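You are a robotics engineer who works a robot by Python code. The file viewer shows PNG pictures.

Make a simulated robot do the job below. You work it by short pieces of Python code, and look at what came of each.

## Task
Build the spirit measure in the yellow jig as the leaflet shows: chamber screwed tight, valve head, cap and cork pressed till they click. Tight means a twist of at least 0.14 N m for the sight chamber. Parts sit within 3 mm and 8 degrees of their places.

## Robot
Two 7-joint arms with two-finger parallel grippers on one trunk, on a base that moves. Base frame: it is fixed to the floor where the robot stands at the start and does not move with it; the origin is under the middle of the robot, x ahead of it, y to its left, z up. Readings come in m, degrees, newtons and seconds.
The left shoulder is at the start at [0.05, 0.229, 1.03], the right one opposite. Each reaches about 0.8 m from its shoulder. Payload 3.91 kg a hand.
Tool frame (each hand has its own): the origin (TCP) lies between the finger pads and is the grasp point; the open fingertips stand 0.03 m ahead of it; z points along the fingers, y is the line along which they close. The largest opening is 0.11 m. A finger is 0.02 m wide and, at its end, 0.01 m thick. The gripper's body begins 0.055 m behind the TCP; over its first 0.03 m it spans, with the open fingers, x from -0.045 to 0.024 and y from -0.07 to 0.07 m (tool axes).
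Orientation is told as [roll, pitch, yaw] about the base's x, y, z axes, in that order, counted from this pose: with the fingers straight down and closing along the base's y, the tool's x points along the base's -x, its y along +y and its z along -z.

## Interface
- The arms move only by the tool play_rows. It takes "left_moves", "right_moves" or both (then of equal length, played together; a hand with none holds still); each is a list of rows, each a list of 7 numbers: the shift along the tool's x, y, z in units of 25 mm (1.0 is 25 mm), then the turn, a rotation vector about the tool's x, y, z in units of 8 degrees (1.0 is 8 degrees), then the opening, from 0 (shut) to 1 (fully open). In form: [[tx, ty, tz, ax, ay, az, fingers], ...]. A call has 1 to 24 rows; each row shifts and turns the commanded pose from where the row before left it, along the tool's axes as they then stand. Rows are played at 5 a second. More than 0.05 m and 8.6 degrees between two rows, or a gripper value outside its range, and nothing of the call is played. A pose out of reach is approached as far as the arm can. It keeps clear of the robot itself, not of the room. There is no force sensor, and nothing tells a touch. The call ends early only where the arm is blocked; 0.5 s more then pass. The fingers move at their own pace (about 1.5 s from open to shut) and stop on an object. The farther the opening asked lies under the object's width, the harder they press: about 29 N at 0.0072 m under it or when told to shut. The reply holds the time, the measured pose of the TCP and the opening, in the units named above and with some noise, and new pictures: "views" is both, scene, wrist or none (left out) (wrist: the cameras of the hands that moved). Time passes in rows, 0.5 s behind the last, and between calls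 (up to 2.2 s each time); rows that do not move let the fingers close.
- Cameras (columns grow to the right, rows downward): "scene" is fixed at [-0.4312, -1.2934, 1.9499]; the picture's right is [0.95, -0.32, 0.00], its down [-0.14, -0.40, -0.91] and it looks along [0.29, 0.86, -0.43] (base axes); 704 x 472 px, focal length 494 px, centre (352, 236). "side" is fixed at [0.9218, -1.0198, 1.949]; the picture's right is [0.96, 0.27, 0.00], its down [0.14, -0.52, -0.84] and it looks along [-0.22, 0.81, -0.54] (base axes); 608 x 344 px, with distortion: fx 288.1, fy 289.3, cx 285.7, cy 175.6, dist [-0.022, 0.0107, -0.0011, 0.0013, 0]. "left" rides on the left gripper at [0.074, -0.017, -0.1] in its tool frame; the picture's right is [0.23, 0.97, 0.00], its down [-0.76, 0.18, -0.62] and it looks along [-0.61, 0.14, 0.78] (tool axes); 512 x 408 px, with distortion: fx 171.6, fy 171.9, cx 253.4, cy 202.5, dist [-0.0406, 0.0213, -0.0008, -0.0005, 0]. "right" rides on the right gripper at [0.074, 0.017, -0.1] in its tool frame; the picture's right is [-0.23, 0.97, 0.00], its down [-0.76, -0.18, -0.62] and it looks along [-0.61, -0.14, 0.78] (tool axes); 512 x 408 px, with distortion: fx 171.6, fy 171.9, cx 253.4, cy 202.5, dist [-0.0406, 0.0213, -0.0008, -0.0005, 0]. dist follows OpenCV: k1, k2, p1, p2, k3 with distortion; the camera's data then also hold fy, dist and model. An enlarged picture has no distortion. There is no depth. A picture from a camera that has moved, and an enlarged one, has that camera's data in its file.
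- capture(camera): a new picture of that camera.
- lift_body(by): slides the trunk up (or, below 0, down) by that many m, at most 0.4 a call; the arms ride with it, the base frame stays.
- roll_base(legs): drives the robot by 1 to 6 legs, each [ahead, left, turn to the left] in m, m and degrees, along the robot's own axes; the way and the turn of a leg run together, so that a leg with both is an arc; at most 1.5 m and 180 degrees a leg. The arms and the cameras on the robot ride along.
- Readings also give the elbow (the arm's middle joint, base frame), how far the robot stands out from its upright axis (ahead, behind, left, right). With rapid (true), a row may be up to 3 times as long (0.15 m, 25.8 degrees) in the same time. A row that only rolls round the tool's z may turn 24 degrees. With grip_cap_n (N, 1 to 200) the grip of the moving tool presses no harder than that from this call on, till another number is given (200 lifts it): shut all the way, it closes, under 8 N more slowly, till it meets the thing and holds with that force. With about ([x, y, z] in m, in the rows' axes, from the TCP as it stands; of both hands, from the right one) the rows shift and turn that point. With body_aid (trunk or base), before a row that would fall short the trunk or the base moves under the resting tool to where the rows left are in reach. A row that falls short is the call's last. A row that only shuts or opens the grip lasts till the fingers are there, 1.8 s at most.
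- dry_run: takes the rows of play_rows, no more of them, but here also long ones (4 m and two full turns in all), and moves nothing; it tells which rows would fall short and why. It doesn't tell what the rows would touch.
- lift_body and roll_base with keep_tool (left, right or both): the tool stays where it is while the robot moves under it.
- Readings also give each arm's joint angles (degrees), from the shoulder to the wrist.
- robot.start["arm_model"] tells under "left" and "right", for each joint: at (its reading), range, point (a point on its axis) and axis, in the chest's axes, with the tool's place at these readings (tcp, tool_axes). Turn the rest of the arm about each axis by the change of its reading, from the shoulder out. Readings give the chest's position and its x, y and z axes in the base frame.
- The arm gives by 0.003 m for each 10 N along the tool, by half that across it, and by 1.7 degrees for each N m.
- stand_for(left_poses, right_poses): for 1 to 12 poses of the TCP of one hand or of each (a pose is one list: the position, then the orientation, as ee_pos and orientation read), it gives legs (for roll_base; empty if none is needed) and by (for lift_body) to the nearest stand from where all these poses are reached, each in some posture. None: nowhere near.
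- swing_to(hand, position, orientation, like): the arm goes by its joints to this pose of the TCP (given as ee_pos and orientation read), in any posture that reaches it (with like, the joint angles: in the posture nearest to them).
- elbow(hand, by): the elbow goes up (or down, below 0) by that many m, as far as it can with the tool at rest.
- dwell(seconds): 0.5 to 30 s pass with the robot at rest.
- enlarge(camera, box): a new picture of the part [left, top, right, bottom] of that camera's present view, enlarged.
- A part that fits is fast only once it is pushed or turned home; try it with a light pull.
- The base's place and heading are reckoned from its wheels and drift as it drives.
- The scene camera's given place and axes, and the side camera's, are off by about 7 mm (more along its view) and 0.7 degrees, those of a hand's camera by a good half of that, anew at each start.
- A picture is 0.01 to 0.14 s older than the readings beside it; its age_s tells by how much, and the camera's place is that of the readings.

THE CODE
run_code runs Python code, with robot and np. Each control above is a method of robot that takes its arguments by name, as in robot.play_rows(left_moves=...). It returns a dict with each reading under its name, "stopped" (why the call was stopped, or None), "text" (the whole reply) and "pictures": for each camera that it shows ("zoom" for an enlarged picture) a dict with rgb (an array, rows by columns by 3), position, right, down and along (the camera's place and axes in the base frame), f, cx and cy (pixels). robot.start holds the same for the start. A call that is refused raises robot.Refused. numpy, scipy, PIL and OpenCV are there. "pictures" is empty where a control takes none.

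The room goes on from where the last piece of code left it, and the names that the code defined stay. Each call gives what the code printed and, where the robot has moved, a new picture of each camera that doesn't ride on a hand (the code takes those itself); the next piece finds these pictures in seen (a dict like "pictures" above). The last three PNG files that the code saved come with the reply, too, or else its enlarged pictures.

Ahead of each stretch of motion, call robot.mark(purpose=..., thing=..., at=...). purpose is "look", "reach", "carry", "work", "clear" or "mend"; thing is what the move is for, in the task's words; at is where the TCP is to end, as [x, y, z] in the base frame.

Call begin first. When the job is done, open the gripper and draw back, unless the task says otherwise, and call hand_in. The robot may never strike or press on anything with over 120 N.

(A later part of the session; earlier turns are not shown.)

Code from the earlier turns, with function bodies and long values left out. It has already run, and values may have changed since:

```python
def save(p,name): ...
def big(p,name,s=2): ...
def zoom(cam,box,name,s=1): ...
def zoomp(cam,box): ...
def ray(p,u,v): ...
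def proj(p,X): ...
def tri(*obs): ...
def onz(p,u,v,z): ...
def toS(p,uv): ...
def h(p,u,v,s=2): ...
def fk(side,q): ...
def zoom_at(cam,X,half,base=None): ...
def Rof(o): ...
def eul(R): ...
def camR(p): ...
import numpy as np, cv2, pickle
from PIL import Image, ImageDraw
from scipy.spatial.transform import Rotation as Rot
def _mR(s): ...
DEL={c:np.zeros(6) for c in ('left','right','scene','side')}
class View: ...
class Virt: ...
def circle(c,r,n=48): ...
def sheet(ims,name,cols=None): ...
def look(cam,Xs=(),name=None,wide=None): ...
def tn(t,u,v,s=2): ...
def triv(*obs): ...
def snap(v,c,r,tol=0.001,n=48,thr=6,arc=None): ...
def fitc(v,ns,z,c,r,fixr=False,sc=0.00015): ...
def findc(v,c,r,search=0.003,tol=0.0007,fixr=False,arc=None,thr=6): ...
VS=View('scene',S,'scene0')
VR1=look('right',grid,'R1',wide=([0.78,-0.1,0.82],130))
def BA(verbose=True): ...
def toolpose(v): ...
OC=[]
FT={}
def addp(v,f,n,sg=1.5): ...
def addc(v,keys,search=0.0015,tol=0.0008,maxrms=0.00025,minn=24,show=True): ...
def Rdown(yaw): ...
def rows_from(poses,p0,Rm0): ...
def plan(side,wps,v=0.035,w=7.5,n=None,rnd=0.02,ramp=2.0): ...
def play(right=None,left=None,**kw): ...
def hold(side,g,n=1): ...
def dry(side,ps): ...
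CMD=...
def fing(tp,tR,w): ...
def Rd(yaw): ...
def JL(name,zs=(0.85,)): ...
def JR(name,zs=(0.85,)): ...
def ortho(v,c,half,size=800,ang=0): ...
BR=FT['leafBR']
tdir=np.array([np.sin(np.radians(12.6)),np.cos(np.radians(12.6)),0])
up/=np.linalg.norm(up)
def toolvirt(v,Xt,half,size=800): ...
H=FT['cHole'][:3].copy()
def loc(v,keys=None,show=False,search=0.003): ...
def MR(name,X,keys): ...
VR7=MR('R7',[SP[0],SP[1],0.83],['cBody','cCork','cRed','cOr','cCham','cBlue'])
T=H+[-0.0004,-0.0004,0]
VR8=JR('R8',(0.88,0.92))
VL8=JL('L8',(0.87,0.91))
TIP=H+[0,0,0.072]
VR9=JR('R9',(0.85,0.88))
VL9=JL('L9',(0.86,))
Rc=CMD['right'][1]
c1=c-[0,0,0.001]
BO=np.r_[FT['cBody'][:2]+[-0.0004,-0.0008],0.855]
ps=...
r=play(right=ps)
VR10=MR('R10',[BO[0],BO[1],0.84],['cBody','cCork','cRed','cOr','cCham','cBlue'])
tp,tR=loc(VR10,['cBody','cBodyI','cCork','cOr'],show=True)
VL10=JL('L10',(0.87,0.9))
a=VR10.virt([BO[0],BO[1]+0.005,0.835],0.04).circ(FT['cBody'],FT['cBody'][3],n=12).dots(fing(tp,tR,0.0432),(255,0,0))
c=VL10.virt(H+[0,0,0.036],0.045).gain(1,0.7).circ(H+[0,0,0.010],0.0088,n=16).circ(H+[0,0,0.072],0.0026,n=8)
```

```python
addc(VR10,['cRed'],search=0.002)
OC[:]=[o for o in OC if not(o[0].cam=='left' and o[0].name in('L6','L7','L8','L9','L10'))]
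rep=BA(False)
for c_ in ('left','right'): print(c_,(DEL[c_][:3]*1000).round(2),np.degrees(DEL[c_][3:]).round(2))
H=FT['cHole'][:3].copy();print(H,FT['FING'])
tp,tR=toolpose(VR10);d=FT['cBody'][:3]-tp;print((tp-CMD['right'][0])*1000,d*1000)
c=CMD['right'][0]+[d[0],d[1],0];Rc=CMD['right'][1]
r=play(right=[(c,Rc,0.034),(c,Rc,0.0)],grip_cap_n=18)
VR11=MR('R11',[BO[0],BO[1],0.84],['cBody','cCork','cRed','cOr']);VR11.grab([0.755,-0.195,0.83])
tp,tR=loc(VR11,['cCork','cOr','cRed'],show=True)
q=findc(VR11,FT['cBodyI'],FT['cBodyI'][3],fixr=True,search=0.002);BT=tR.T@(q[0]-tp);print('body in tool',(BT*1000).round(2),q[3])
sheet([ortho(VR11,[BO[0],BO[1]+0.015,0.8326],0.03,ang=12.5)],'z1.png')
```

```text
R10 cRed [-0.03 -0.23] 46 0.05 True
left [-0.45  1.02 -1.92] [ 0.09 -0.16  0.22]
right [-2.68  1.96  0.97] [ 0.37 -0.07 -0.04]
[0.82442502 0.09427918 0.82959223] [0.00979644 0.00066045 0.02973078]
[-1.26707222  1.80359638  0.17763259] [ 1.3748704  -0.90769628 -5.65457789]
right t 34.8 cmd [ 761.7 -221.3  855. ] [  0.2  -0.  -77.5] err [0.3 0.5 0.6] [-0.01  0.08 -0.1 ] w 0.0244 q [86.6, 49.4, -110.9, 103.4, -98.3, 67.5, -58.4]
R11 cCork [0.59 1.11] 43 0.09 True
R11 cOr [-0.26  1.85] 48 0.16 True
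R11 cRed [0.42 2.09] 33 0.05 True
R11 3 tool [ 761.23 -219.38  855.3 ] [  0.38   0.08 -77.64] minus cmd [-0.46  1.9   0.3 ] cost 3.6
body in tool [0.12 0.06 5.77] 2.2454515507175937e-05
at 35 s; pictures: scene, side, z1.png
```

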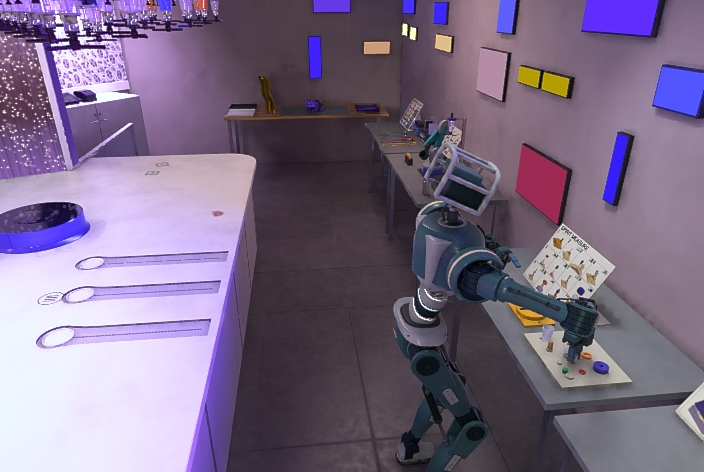

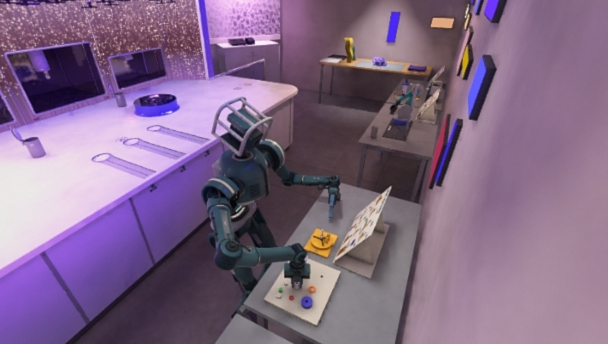

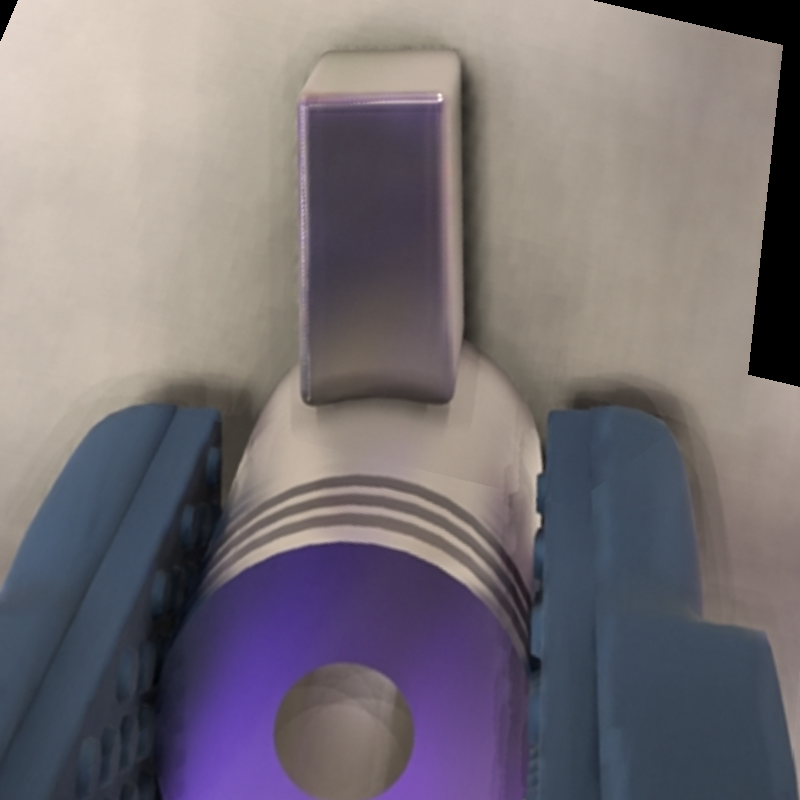

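```python
c=CMD['right'][0].copy()
T=H+[-0.0006,-0.0010,0]
robot.mark(purpose='carry',thing='valve body',at=[T[0],T[1],0.89])
ps=plan('right',[([c[0],c[1],0.90],Rd(-82),None),([c[0]+0.01,c[1]+0.05,0.955],Rd(-105),None),([T[0],T[1]-0.003,0.962],Rd(-191),None),([T[0],T[1],0.9455],Rd(-193.5),None)],v=0.033,w=7.8,rnd=0.012,ramp=2.5)
print(len(ps));dry('right',ps)
r=play(right=ps)
VR12=JR('R12',(0.88,0.92,0.94));VR12.grab(H+[0.03,-0.007,0.045]);VR12.grab(H+[0.03,-0.007,0.085]);VR12.grab(H+[0.05,0.03,0]);VR12.grab(H+[0.05,-0.04,0]);tp,tR=loc(VR12,show=True)
VL12=JL('L12',(0.87,0.91));loc(VL12)
TIP=H+[0,0,0.072]
a=VR12.virt(TIP+[0.015,0,0.0],0.06).circ(TIP,0.0026,n=8).circ(tp+tR@BT,0.0124,(255,0,0),n=12).circ(tp+tR@(BT+[0,0,0.034]),0.0124,(255,0,0),n=12)
c=VL12.virt(TIP+[0.005,0,0.0],0.035).gain(1,0.8).circ(TIP,0.0026,n=8).circ(tp+tR@(BT+[0,0,0.034]),0.0124,(255,0,0),n=12)
sheet([a,c],'z1.png')
```

```text
19
every row is in reach
right t 39.7 cmd [823.8  93.3 945.5] [-1.000e-01  2.000e-01  1.665e+02] err [1.7 1.  1.4] [-0.05  0.08 -0.1 ] w 0.0242 q [94.3, -2.1, -103.0, 78.5, -83.1, 77.9, 81.1]
R12 cScrew [0.37 0.65] 48 0.09 True
R12 cScrew2 [0.53 0.6 ] 43 0.04 True
R12 cDisc [0.59 0.49] 31 0.16 True
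R12 3 tool [823.87  94.22 946.74] [-1.5000e-01  1.7000e-01  1.6624e+02] minus cmd [0.04 0.94 1.24] cost 9.3
L12 2 tool [843.86 281.55 904.05] [-69.81   0.3    2.13] minus cmd [-0.38  0.39 -0.06] cost 8.7
at 40 s; pictures: scene, side, z1.png
```

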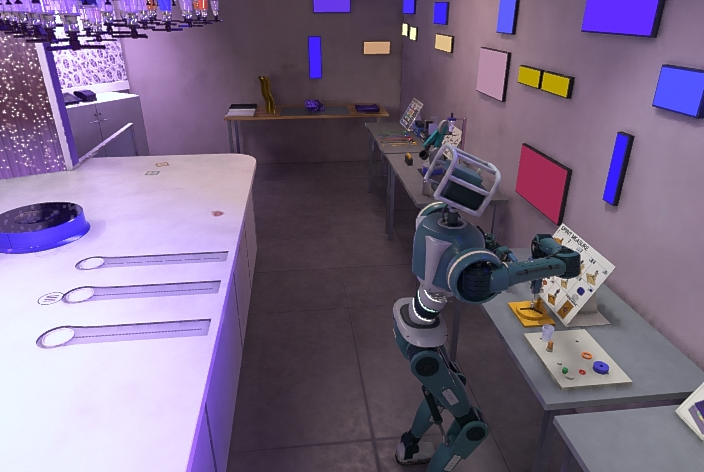

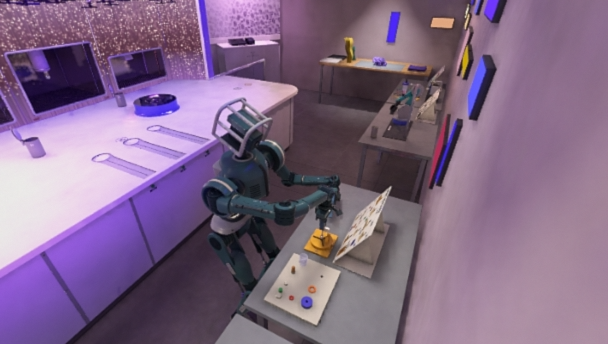

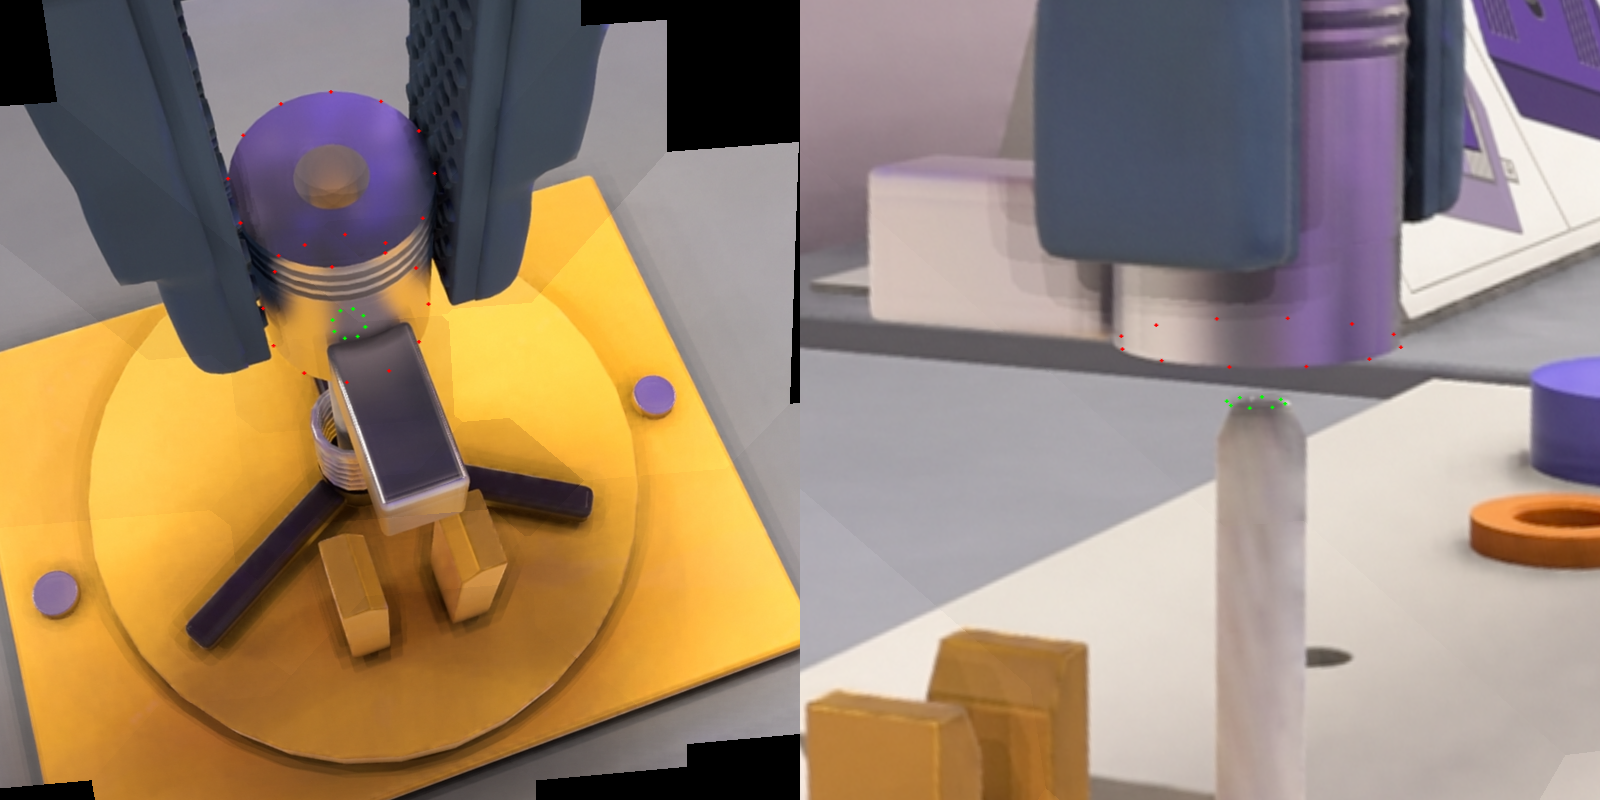

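```python
zl=(tp+tR@BT)[2]-0.017
def jig(X): 
    d=np.array(X)-H;an=np.radians(-12.6);return np.array([d[0]*np.cos(an)+d[1]*np.sin(an),-d[0]*np.sin(an)+d[1]*np.cos(an),d[2]])*1000
for u,w in ((330,348),(408,325),(382,508),(468,483)): print(jig(a.onz(u,w,zl)).round(1))
o1=ortho(VR12,[H[0]+0.02,H[1]-0.0045,zl],0.03,ang=-12.6);o1[399:401,::8]=(0,255,0)
o2=ortho(VR12,[H[0]+0.02,H[1]-0.0045,0.8735],0.03,ang=-12.6);o2[399:401,::8]=(0,255,0)
sheet([o1,o2],'z1.png')
```

```text
[13.5 -5.9 94.4]
[13.6  4.8 94.4]
[36.  -6.4 94.4]
[36.5  4.6 94.4]
at 40 s; pictures: z1.png
```

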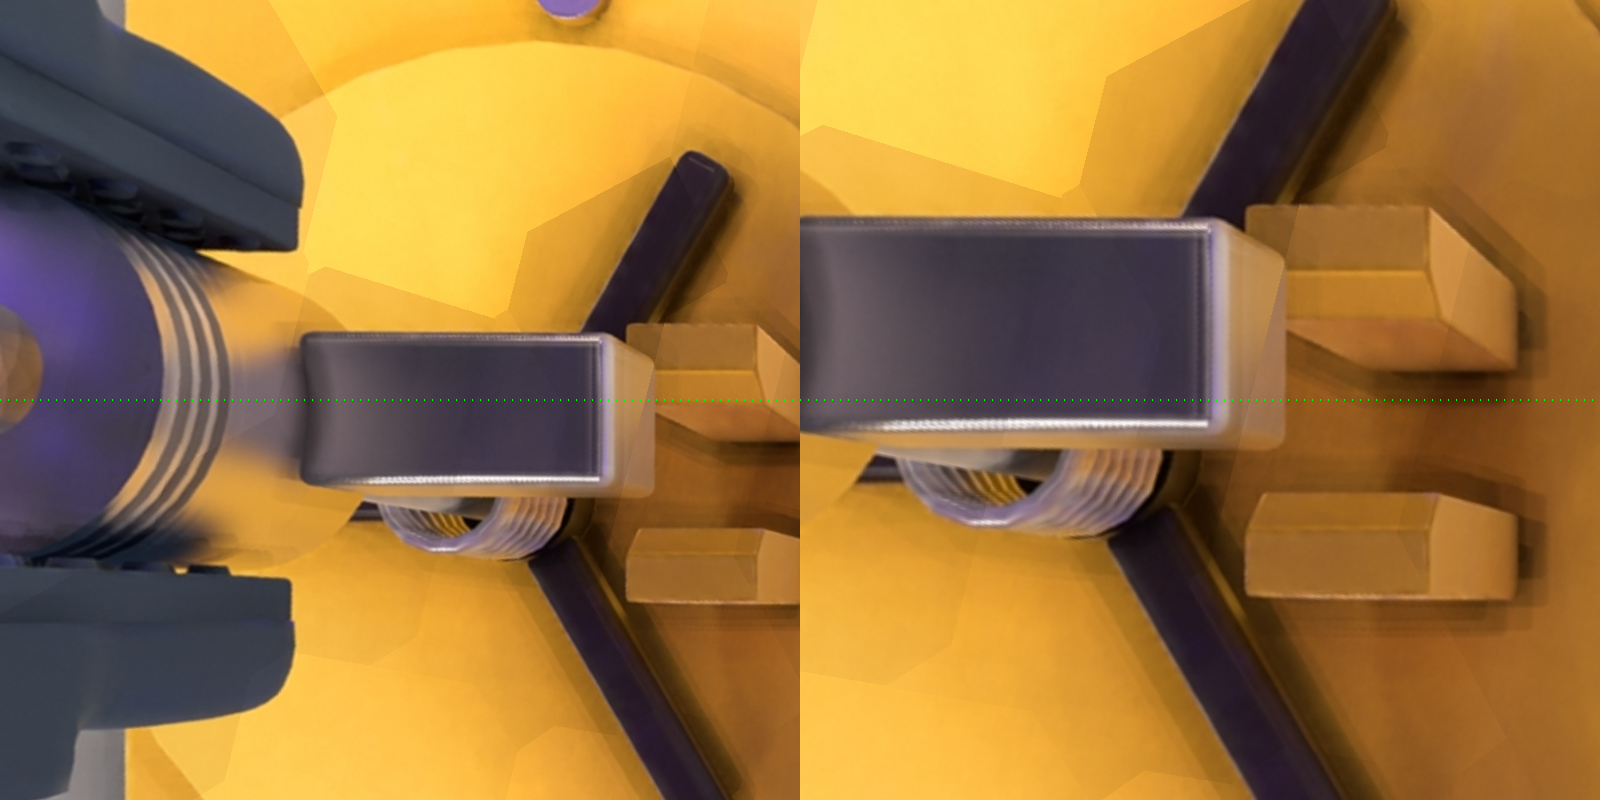

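```python
im=Image.open('leaf.png').resize((1904,1400),Image.LANCZOS)
sx=1904/1500
def crop(b,s): 
    c=im.crop((int(b[0]*sx),b[1],int(b[2]*sx),b[3]));return np.asarray(c.resize((c.width*s,c.height*s),Image.LANCZOS))
cs_=[crop((800,975,1040,1355),2),crop((80,600,320,980),2),crop((440,600,680,980),2)]
w=min(c.shape[1] for c in cs_);sheet([c[:,:w] for c in cs_],'z1.png')
cc=BR+tdir*0.153+up*0.045
VL12.grab(cc,41)
g=(np.arange(900)-449.5)/900*0.10;x,y=np.meshgrid(g,g)
sheet([np.clip(VL12.sample(cc-x[...,None]*tdir-y[...,None]*up)[0],0,255)],'z2.png')
```

```text
at 40 s; pictures: z1.png, z2.png
```

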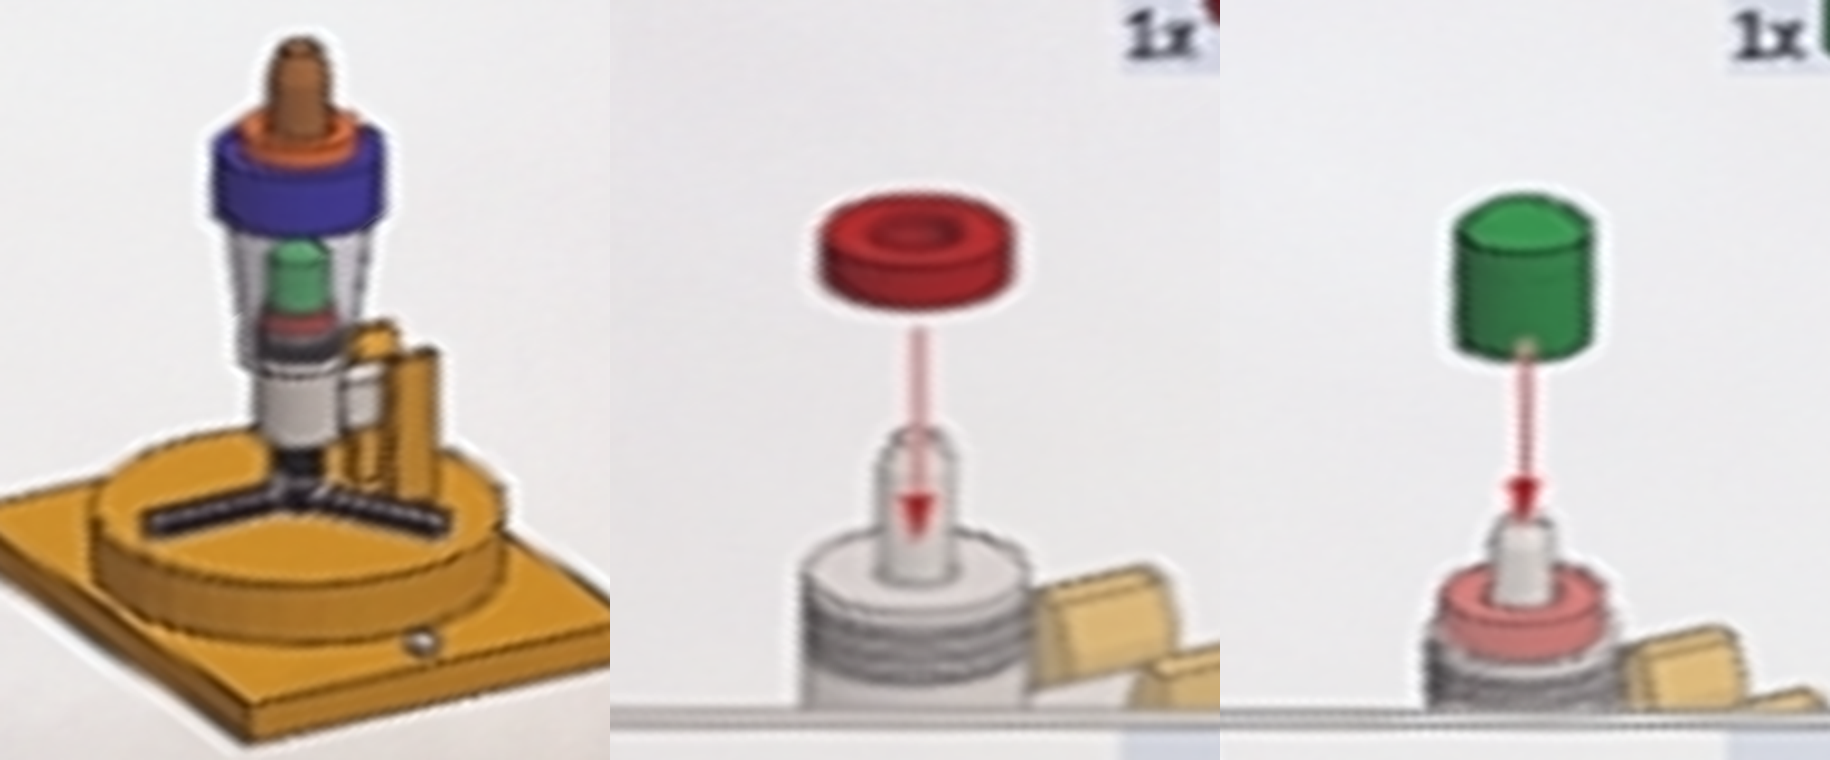

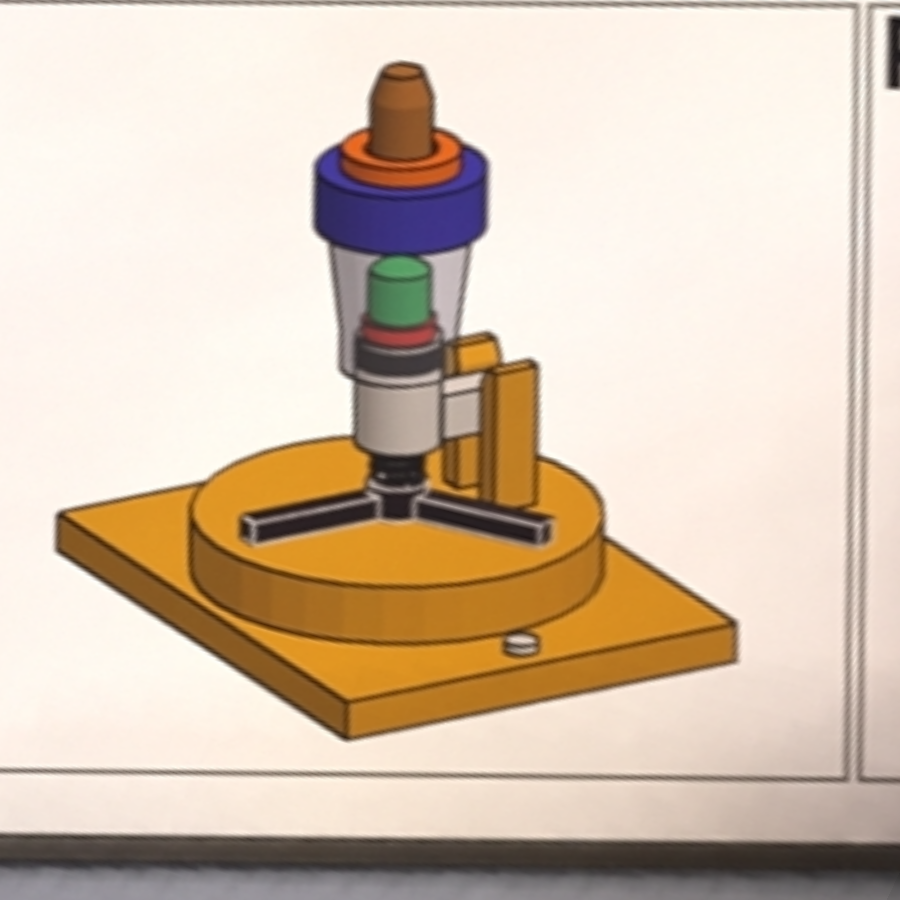

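```python
c=CMD['right'][0]+[-0.0003,-0.0002,0]
ps=plan('right',[([c[0],c[1],0.934],None,None)],v=0.005,rnd=0.001,ramp=1)
CMD_=CMD['right'];CMD['right']=ps[-1];ps+=plan('right',[([c[0],c[1],0.8905],None,None)],v=0.009,rnd=0.001,ramp=1.5);CMD['right']=CMD_
print([round(p[0][2],4) for p in ps])
r=play(right=ps)
VR13=JR('R13',(0.85,0.88));VR13.grab(H+[0.03,-0.007,0.045]);VR13.grab(H+[0.05,0.03,0]);VR13.grab(H+[0.05,-0.04,0]);tp,tR=loc(VR13)
VL13=JL('L13',(0.86,0.89));loc(VL13)
q=findc(VR13,tp+tR@BT,0.0124,fixr=True,search=0.002);print(jig(q[0]),tR.T@(q[0]-tp)*1000,q[3])
a=VR13.virt(H+[0.01,0,0.04],0.05)
c=VL13.virt(H+[0.005,0,0.036],0.045).gain(1,0.7).circ(H+[0,0,0.022],0.0124,n=16).circ(TIP,0.0026,n=8)
sheet([a,c],'z1.png')
```

```text
[np.float64(0.9436), np.float64(0.9397), np.float64(0.9359), np.float64(0.934), np.float64(0.9314), np.float64(0.9238), np.float64(0.9161), np.float64(0.9084), np.float64(0.9007), np.float64(0.8931), np.float64(0.8905)]
right t 42.2 cmd [823.5  93.1 890.5] [-1.000e-01  2.000e-01  1.665e+02] err [0.8 1.  2.3] [-0.05  0.08 -0.1 ] w 0.0242 q [88.9, -3.3, -106.9, 76.1, -87.0, 73.3, 80.8]
R13 3 tool [823.78  94.21 891.74] [-1.500e-01  1.300e-01  1.662e+02] minus cmd [0.26 1.13 1.24] cost 10.7
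L13 2 tool [843.82 281.56 904.19] [-69.77   0.29   2.13] minus cmd [-0.41  0.4   0.08] cost 5.4
[-0.42554463 -0.23544307 56.37972515] [0.17353997 0.04181736 5.76830098] 4.94032501836147e-05
at 42 s; pictures: scene, side, z1.png
```

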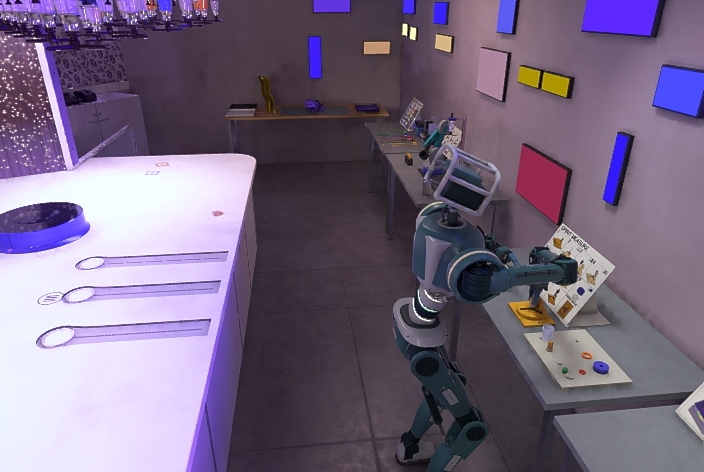

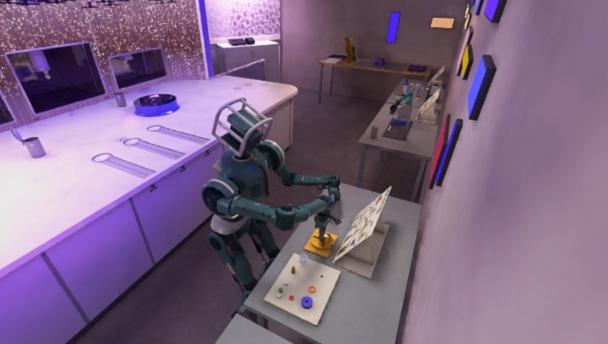

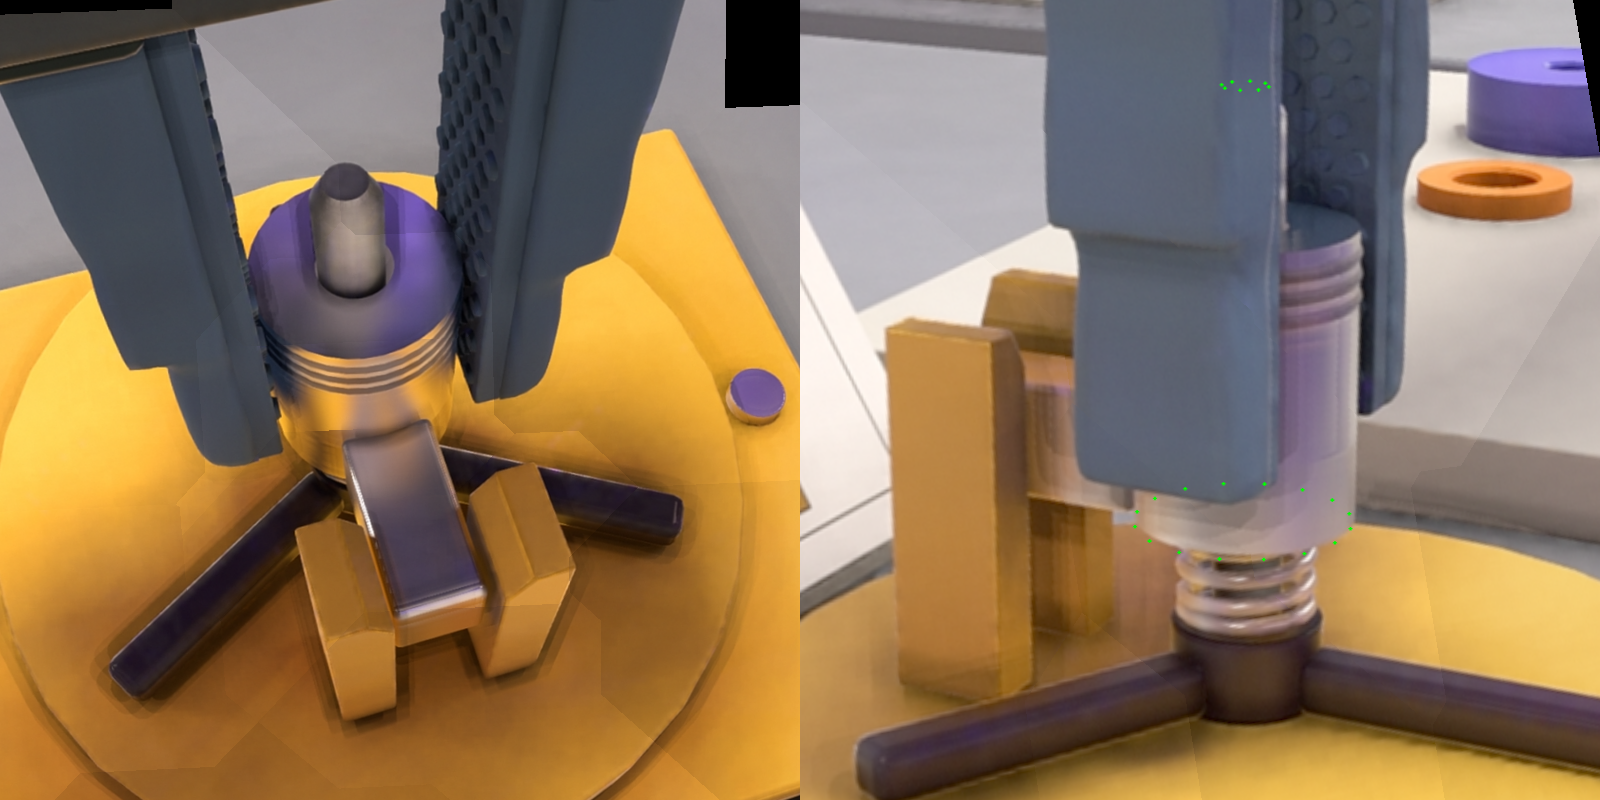

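```python
c=CMD['right'][0].copy();Rc=CMD['right'][1]
robot.mark(purpose='clear',thing='valve body',at=[c[0],c[1],0.95])
c1=c-[0,0,0.0005]
r=play(right=[(c1,Rc,0.0),(c1,Rc,0.036)])
RE=np.r_[FT['cRed'][:2]+[0.0005,-0.0018],0.8475]
robot.mark(purpose='reach',thing='red seal',at=[RE[0],RE[1],0.846])
ps=plan('right',[([c[0],c[1],0.957],None,None),([RE[0],RE[1]+0.025,0.925],Rd(-106),0.034),([RE[0],RE[1],0.885],Rd(-102),None),(RE,None,None)],v=0.036,w=7.8,rnd=0.012,ramp=2.5)
r=play(right=ps)
VR14=MR('R14',[RE[0],RE[1],0.82],['cCork','cOr','cCham','cBlue','green'])
tp,tR=loc(VR14,['cRed','cCork','cOr','cBlue'],show=True)
VL14=JL('L14',(0.87,0.9));loc(VL14);VL14.grab(FT['cRed'][:3])
print('red in tool',(tR.T@(FT['cRed'][:3]-tp)*1000).round(2))
a=VR14.virt([RE[0],RE[1],0.82],0.03).circ(FT['cRed'],FT['cRed'][3],n=12).dots(fing(tp,tR,0.0352),(255,0,0))
c=VL14.virt(H+[0,0,0.036],0.045).gain(1,0.7).circ(H+[0,0,0.022],0.0124,n=16).circ(H+[0,0,0.056],0.0124,n=16).circ(H+[0,0,0.072],0.0026,n=8)
sheet([a,c],'z1.png')
```

```text
right t 42.9 cmd [823.5  93.1 890. ] [-1.000e-01  2.000e-01  1.665e+02] err [1.6 0.5 0.6] [-0.05  0.08 -0.1 ] w 0.0365 q [88.8, -3.4, -106.9, 76.0, -87.1, 73.2, 80.8]
right t 46.9 cmd [ 751.7 -278.1  847.5] [ 2.00e-01  1.00e-01 -1.02e+02] err [0.5 1.1 1.2] [ 0.36  0.1  -0.3 ] w 0.0345 q [88.1, 56.0, -114.1, 101.1, -96.3, 64.7, -43.2]
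R14 cRed [0.32 0.05] 47 0.02 True
R14 cOr [0.21 0.03] 26 0.04 True
R14 cBlue [0.23 0.06] 40 0.03 True
R14 3 tool [ 750.59 -276.1   848.34] [   0.16    0.44 -102.34] minus cmd [-1.15  2.01  0.84] cost 0.9
L14 2 tool [843.8  281.43 904.01] [-69.73   0.32   2.13] minus cmd [-0.43  0.27 -0.09] cost 7.9
red in tool [-0.28  0.6  27.92]
at 47 s; pictures: scene, side, z1.png
```

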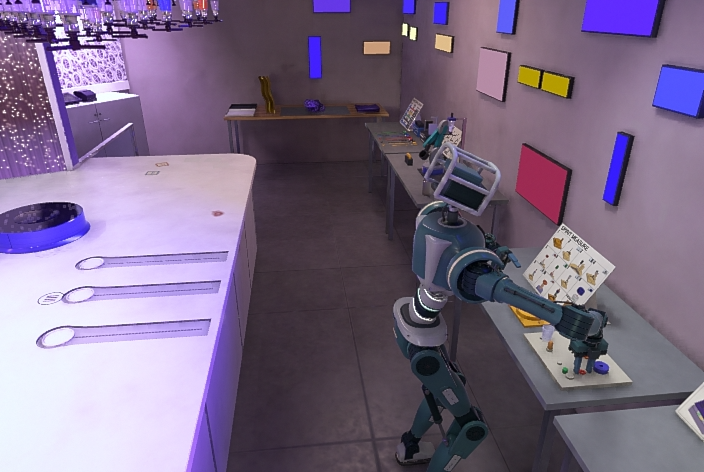

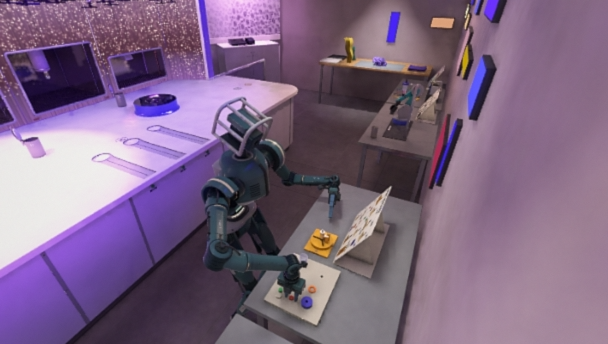

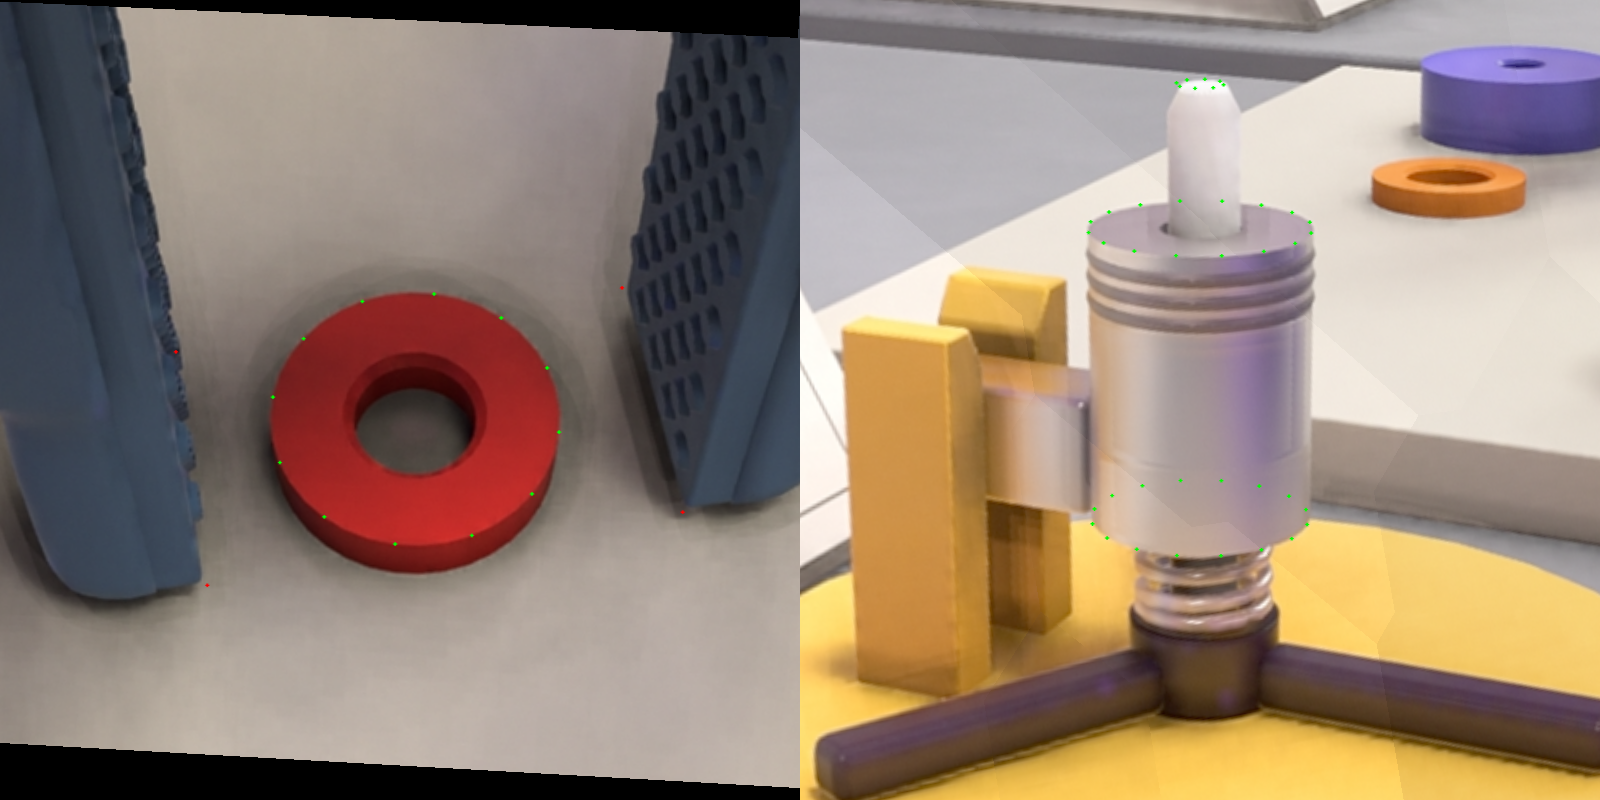

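```python
def rw(rx,ry,rz=0): return Rot.from_rotvec(np.radians([rx,ry,rz])).as_matrix()
d=FT['cRed'][:3]-tp
c=CMD['right'][0]+[d[0]*0.8,d[1]*0.8,-0.0022];Rc=rw(-0.1,-0.3)@CMD['right'][1]
r=play(right=[(c,Rc,0.03),(c,Rc,0.0)],grip_cap_n=12)
VR15=MR('R15',[RE[0],RE[1],0.82],['cOr','cBlue']);tp,tR=loc(VR15,['cOr','cBlue'])
q=findc(VR15,FT['cRed'],FT['cRed'][3],fixr=True,search=0.002);RT=tR.T@(q[0]-tp);print('red in tool',(RT*1000).round(2),q[3])
assert 0.018<r['right_width']<0.023
T=H+[-0.0004,-0.0012,0]
robot.mark(purpose='carry',thing='red seal',at=[T[0],T[1],0.917])
ps=plan('right',[([c[0],c[1],0.895],None,None),([c[0]+0.012,c[1]+0.07,0.94],None,None),([T[0],T[1]-0.003,0.952],Rd(-102),None),([T[0],T[1],0.935],None,None)],v=0.035,rnd=0.012,ramp=3)
r=play(right=ps)
VR16=JR('R16',(0.88,0.91));VR16.grab(H+[0.05,0.03,0]);tp,tR=loc(VR16,show=True)
VL16=JL('L16',(0.87,0.91));loc(VL16)
q=findc(VR16,tp+tR@RT,FT['cRed'][3],fixr=True,search=0.002);print((q[0]-H)*1000,tR.T@(q[0]-tp)*1000,q[3])
a=VR16.virt(TIP,0.025).circ(TIP,0.0026,n=8).circ(q[0],q[1],(0,255,255),n=12)
c=VL16.virt(TIP,0.025).gain(1,0.8).circ(TIP,0.0026,n=8).circ(q[0],q[1],(0,255,255),n=12).circ(q[0]-[0,0,0.005],q[1],(0,255,255),n=12)
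sheet([a,c],'z1.png')
```

```text
right t 48.2 cmd [ 752.3 -278.3  845.3] [   0.5    0.  -102. ] err [ 0.1 -0.   1.8] [ 0.36 -0.09 -0.2 ] w 0.0205 q [87.8, 56.0, -114.1, 101.1, -97.0, 64.2, -42.8]
R15 1 tool [ 751.3  -276.35  846.11] [   0.69    0.37 -102.24] minus cmd [-0.96  1.92  0.81] cost 0.3
red in tool [-0.61 -0.06 25.69] 6.751450644712843e-05
right t 52.0 cmd [824.   93.1 935. ] [ 2.00e-01  1.00e-01 -1.02e+02] err [2.1 0.6 1. ] [-0.04 -0.33 -0.2 ] w 0.0205 q [93.1, -2.4, -104.0, 78.3, -84.4, 76.7, -10.2]
R16 cScrew [-0.52  0.45] 30 0.04 True
R16 cDisc [-0.49  0.27] 36 0.15 True
R16 2 tool [824.35  94.48 935.67] [   0.56    0.12 -102.28] minus cmd [0.33 1.4  0.67] cost 3.3
L16 2 tool [843.85 281.54 903.96] [-69.8    0.29   2.14] minus cmd [-0.38  0.39 -0.15] cost 5.0
[-4.45876373e-02 -4.12568494e-01  8.03845409e+01] [-0.64868882 -0.09674307 25.68916847] 6.138088367478516e-05
at 52 s; pictures: scene, side, z1.png
```

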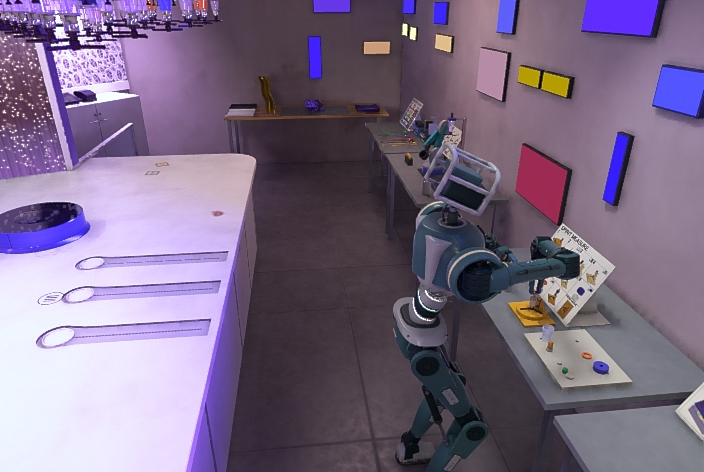

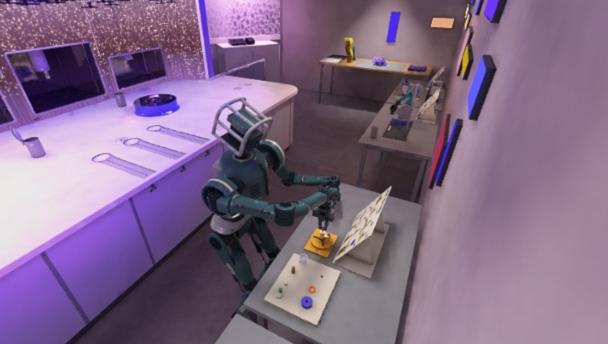

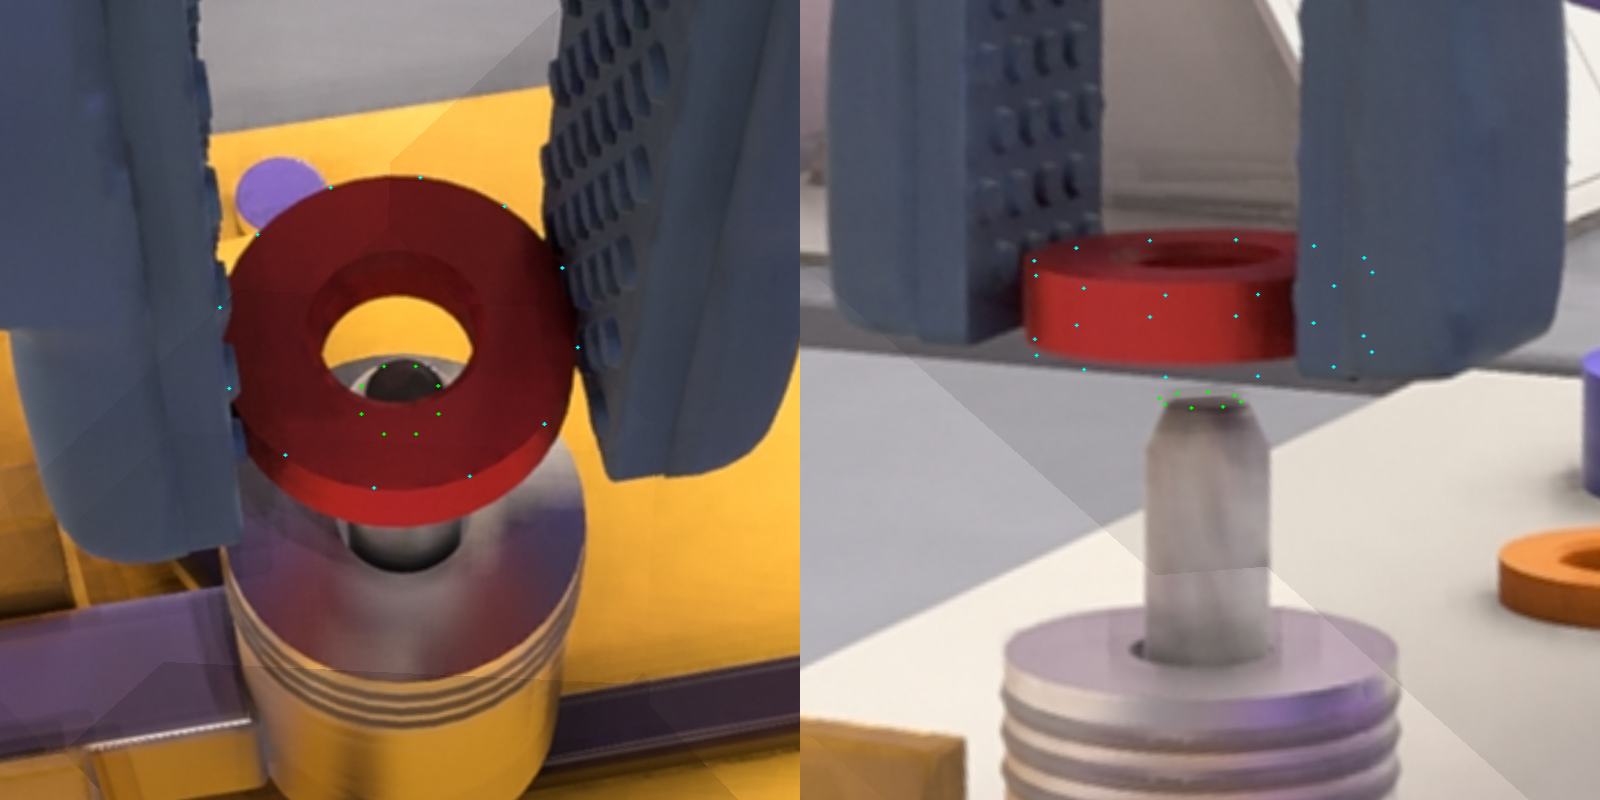

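```python
Xr,e1=triv((VR16,VR16.norm(q[0])),(VL16,c.n(398,255)))
Xs,e2=triv((VR16,a.n(404,394)),(VL16,c.n(405,403)))
print((Xr-H)*1000,e1,(Xs-H)*1000,e2,(Xr-Xs)*1000)
qq=findc(VR13,TIP,0.0026,search=0.0015,tol=0.0004);print((qq[0]-H)*1000,qq[1],qq[3])
print(triv((VR13,VR13.norm(qq[0])),(VL16,c.n(405,403)))[0]*1000-H*1000)
```

```text
[ 1.10265041e-01 -1.66558497e-02  8.11365981e+01] [0.01, 0.01] [-0.37088811 -0.3348946  71.75795935] [0.09, 0.09] [0.48115315 0.31823875 9.37863879]
[-0.47174443 -0.58545717 72.        ] 0.002469687629536036 2.2296984226767345e-05
[-0.40723031 -0.49690812 71.79186632]
at 52 s; pictures: none, as the robot has not moved
```

```python
STEM=H+[-0.0004,-0.00045,0]
c=CMD['right'][0]+[-0.0005,-0.0004,0]
ps=plan('right',[([c[0],c[1],0.933],None,None),([c[0],c[1],0.9148],None,None)],v=0.0045,rnd=0.0005,ramp=1.5)
r=play(right=ps)
VR17=JR('R17',(0.88,));tp,tR=loc(VR17)
VL17=JL('L17',(0.89,));loc(VL17)
a=VR17.virt(H+[0,0,0.06],0.025)
c=VL17.virt(H+[0,0,0.06],0.025).gain(1,0.8).circ(TIP,0.0026,n=8).circ(H+[0,0,0.056],0.0124,(0,255,255),n=12)
sheet([a,c],'z1.png')
```

```text
right t 53.7 cmd [823.5  92.7 914.8] [ 2.00e-01  1.00e-01 -1.02e+02] err [-0.   0.3  1.4] [-0.04 -0.33 -0.3 ] w 0.0205 q [91.2, -2.6, -105.4, 77.8, -85.9, 75.0, -10.0]
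R17 2 tool [823.38  93.84 915.98] [   0.51    0.15 -102.23] minus cmd [-0.14  1.16  1.18] cost 5.8
L17 2 tool [843.88 281.5  904.02] [-69.77   0.3    2.13] minus cmd [-0.36  0.34 -0.08] cost 5.7
at 54 s; pictures: scene, side, z1.png
```

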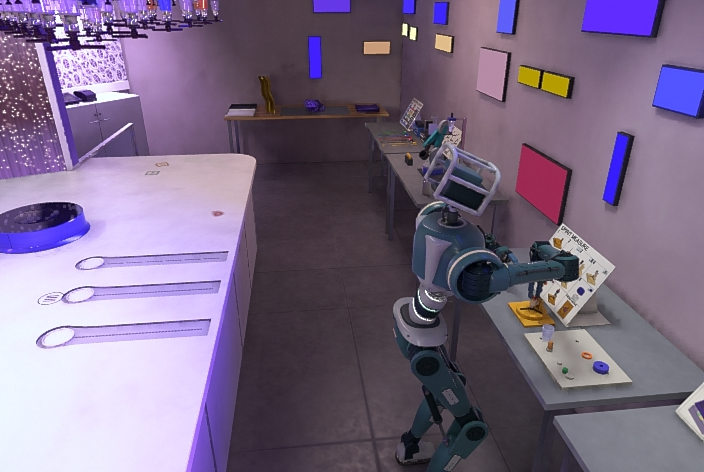

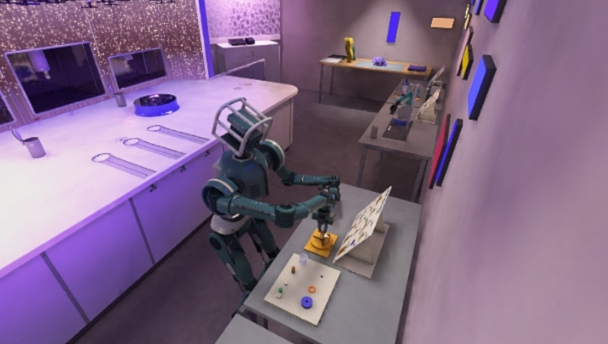

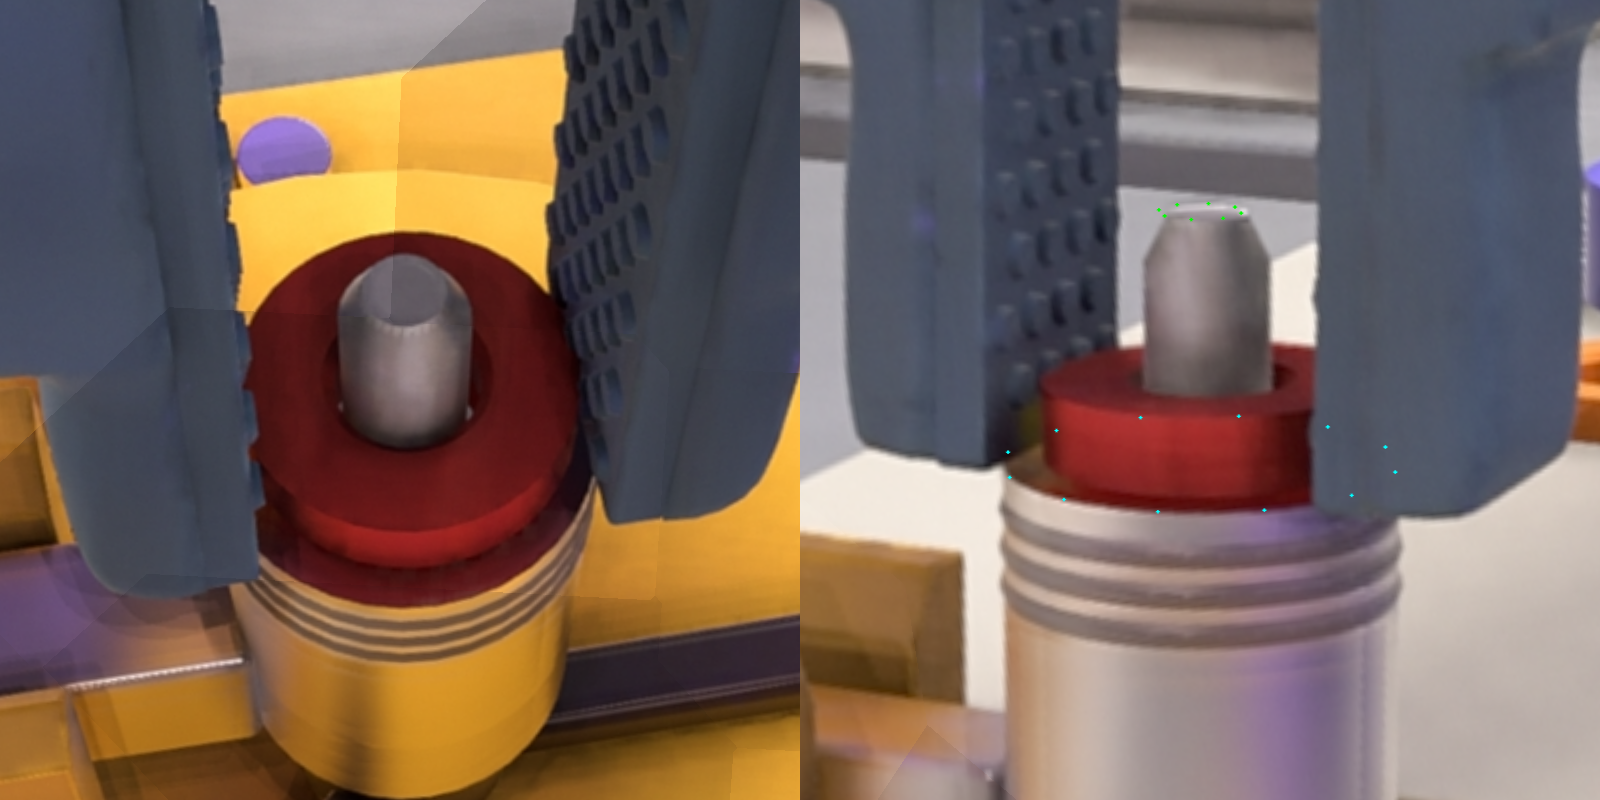

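```python
ZM=FT['cBody'][2]-0.034;print(ZM,FT['cRed'][2]-0.005,FT['green'],FT['peg2'])
g0=FT['green'].copy();g0[2]=ZM+0.014
obs=[]
for v in (VR1,VR14,VR10,VR7):
    _,ok=v.sample(circle(g0,0.009,12))
    if ok.all():
        q=findc(v,g0,0.0089,search=0.003,tol=0.0006);print(v.name,(q[0]*1000).round(2),q[1],q[3]);obs.append((v,v.norm(q[0])))
G,e=triv(*obs);print(G,e)
ims=[v.virt(G-[0,0,0.005],0.025,500).circ(G,0.0089,(255,0,0),n=12).circ([G[0],G[1],ZM],0.0089,(255,0,255),n=12).circ(FT['peg2'],0.0132,(0,255,255),n=12) for v in (VR1,VR14,VS)]
sheet(ims,'z1.png')
```

```text
0.8155230546950463 0.8154140009295066 [ 0.69574488 -0.25521291  0.82984283] [ 0.69410692 -0.28030238  0.8225627 ]
R1 [ 695.85 -256.04  829.52] 0.00889460983144448 9.44793925373811e-05
R14 [ 694.99 -256.04  829.52] 0.008982207316718088 5.51527144525709e-05
[ 0.69567316 -0.25571338  0.83050266] [0.05, 0.05]
at 54 s; pictures: z1.png
```

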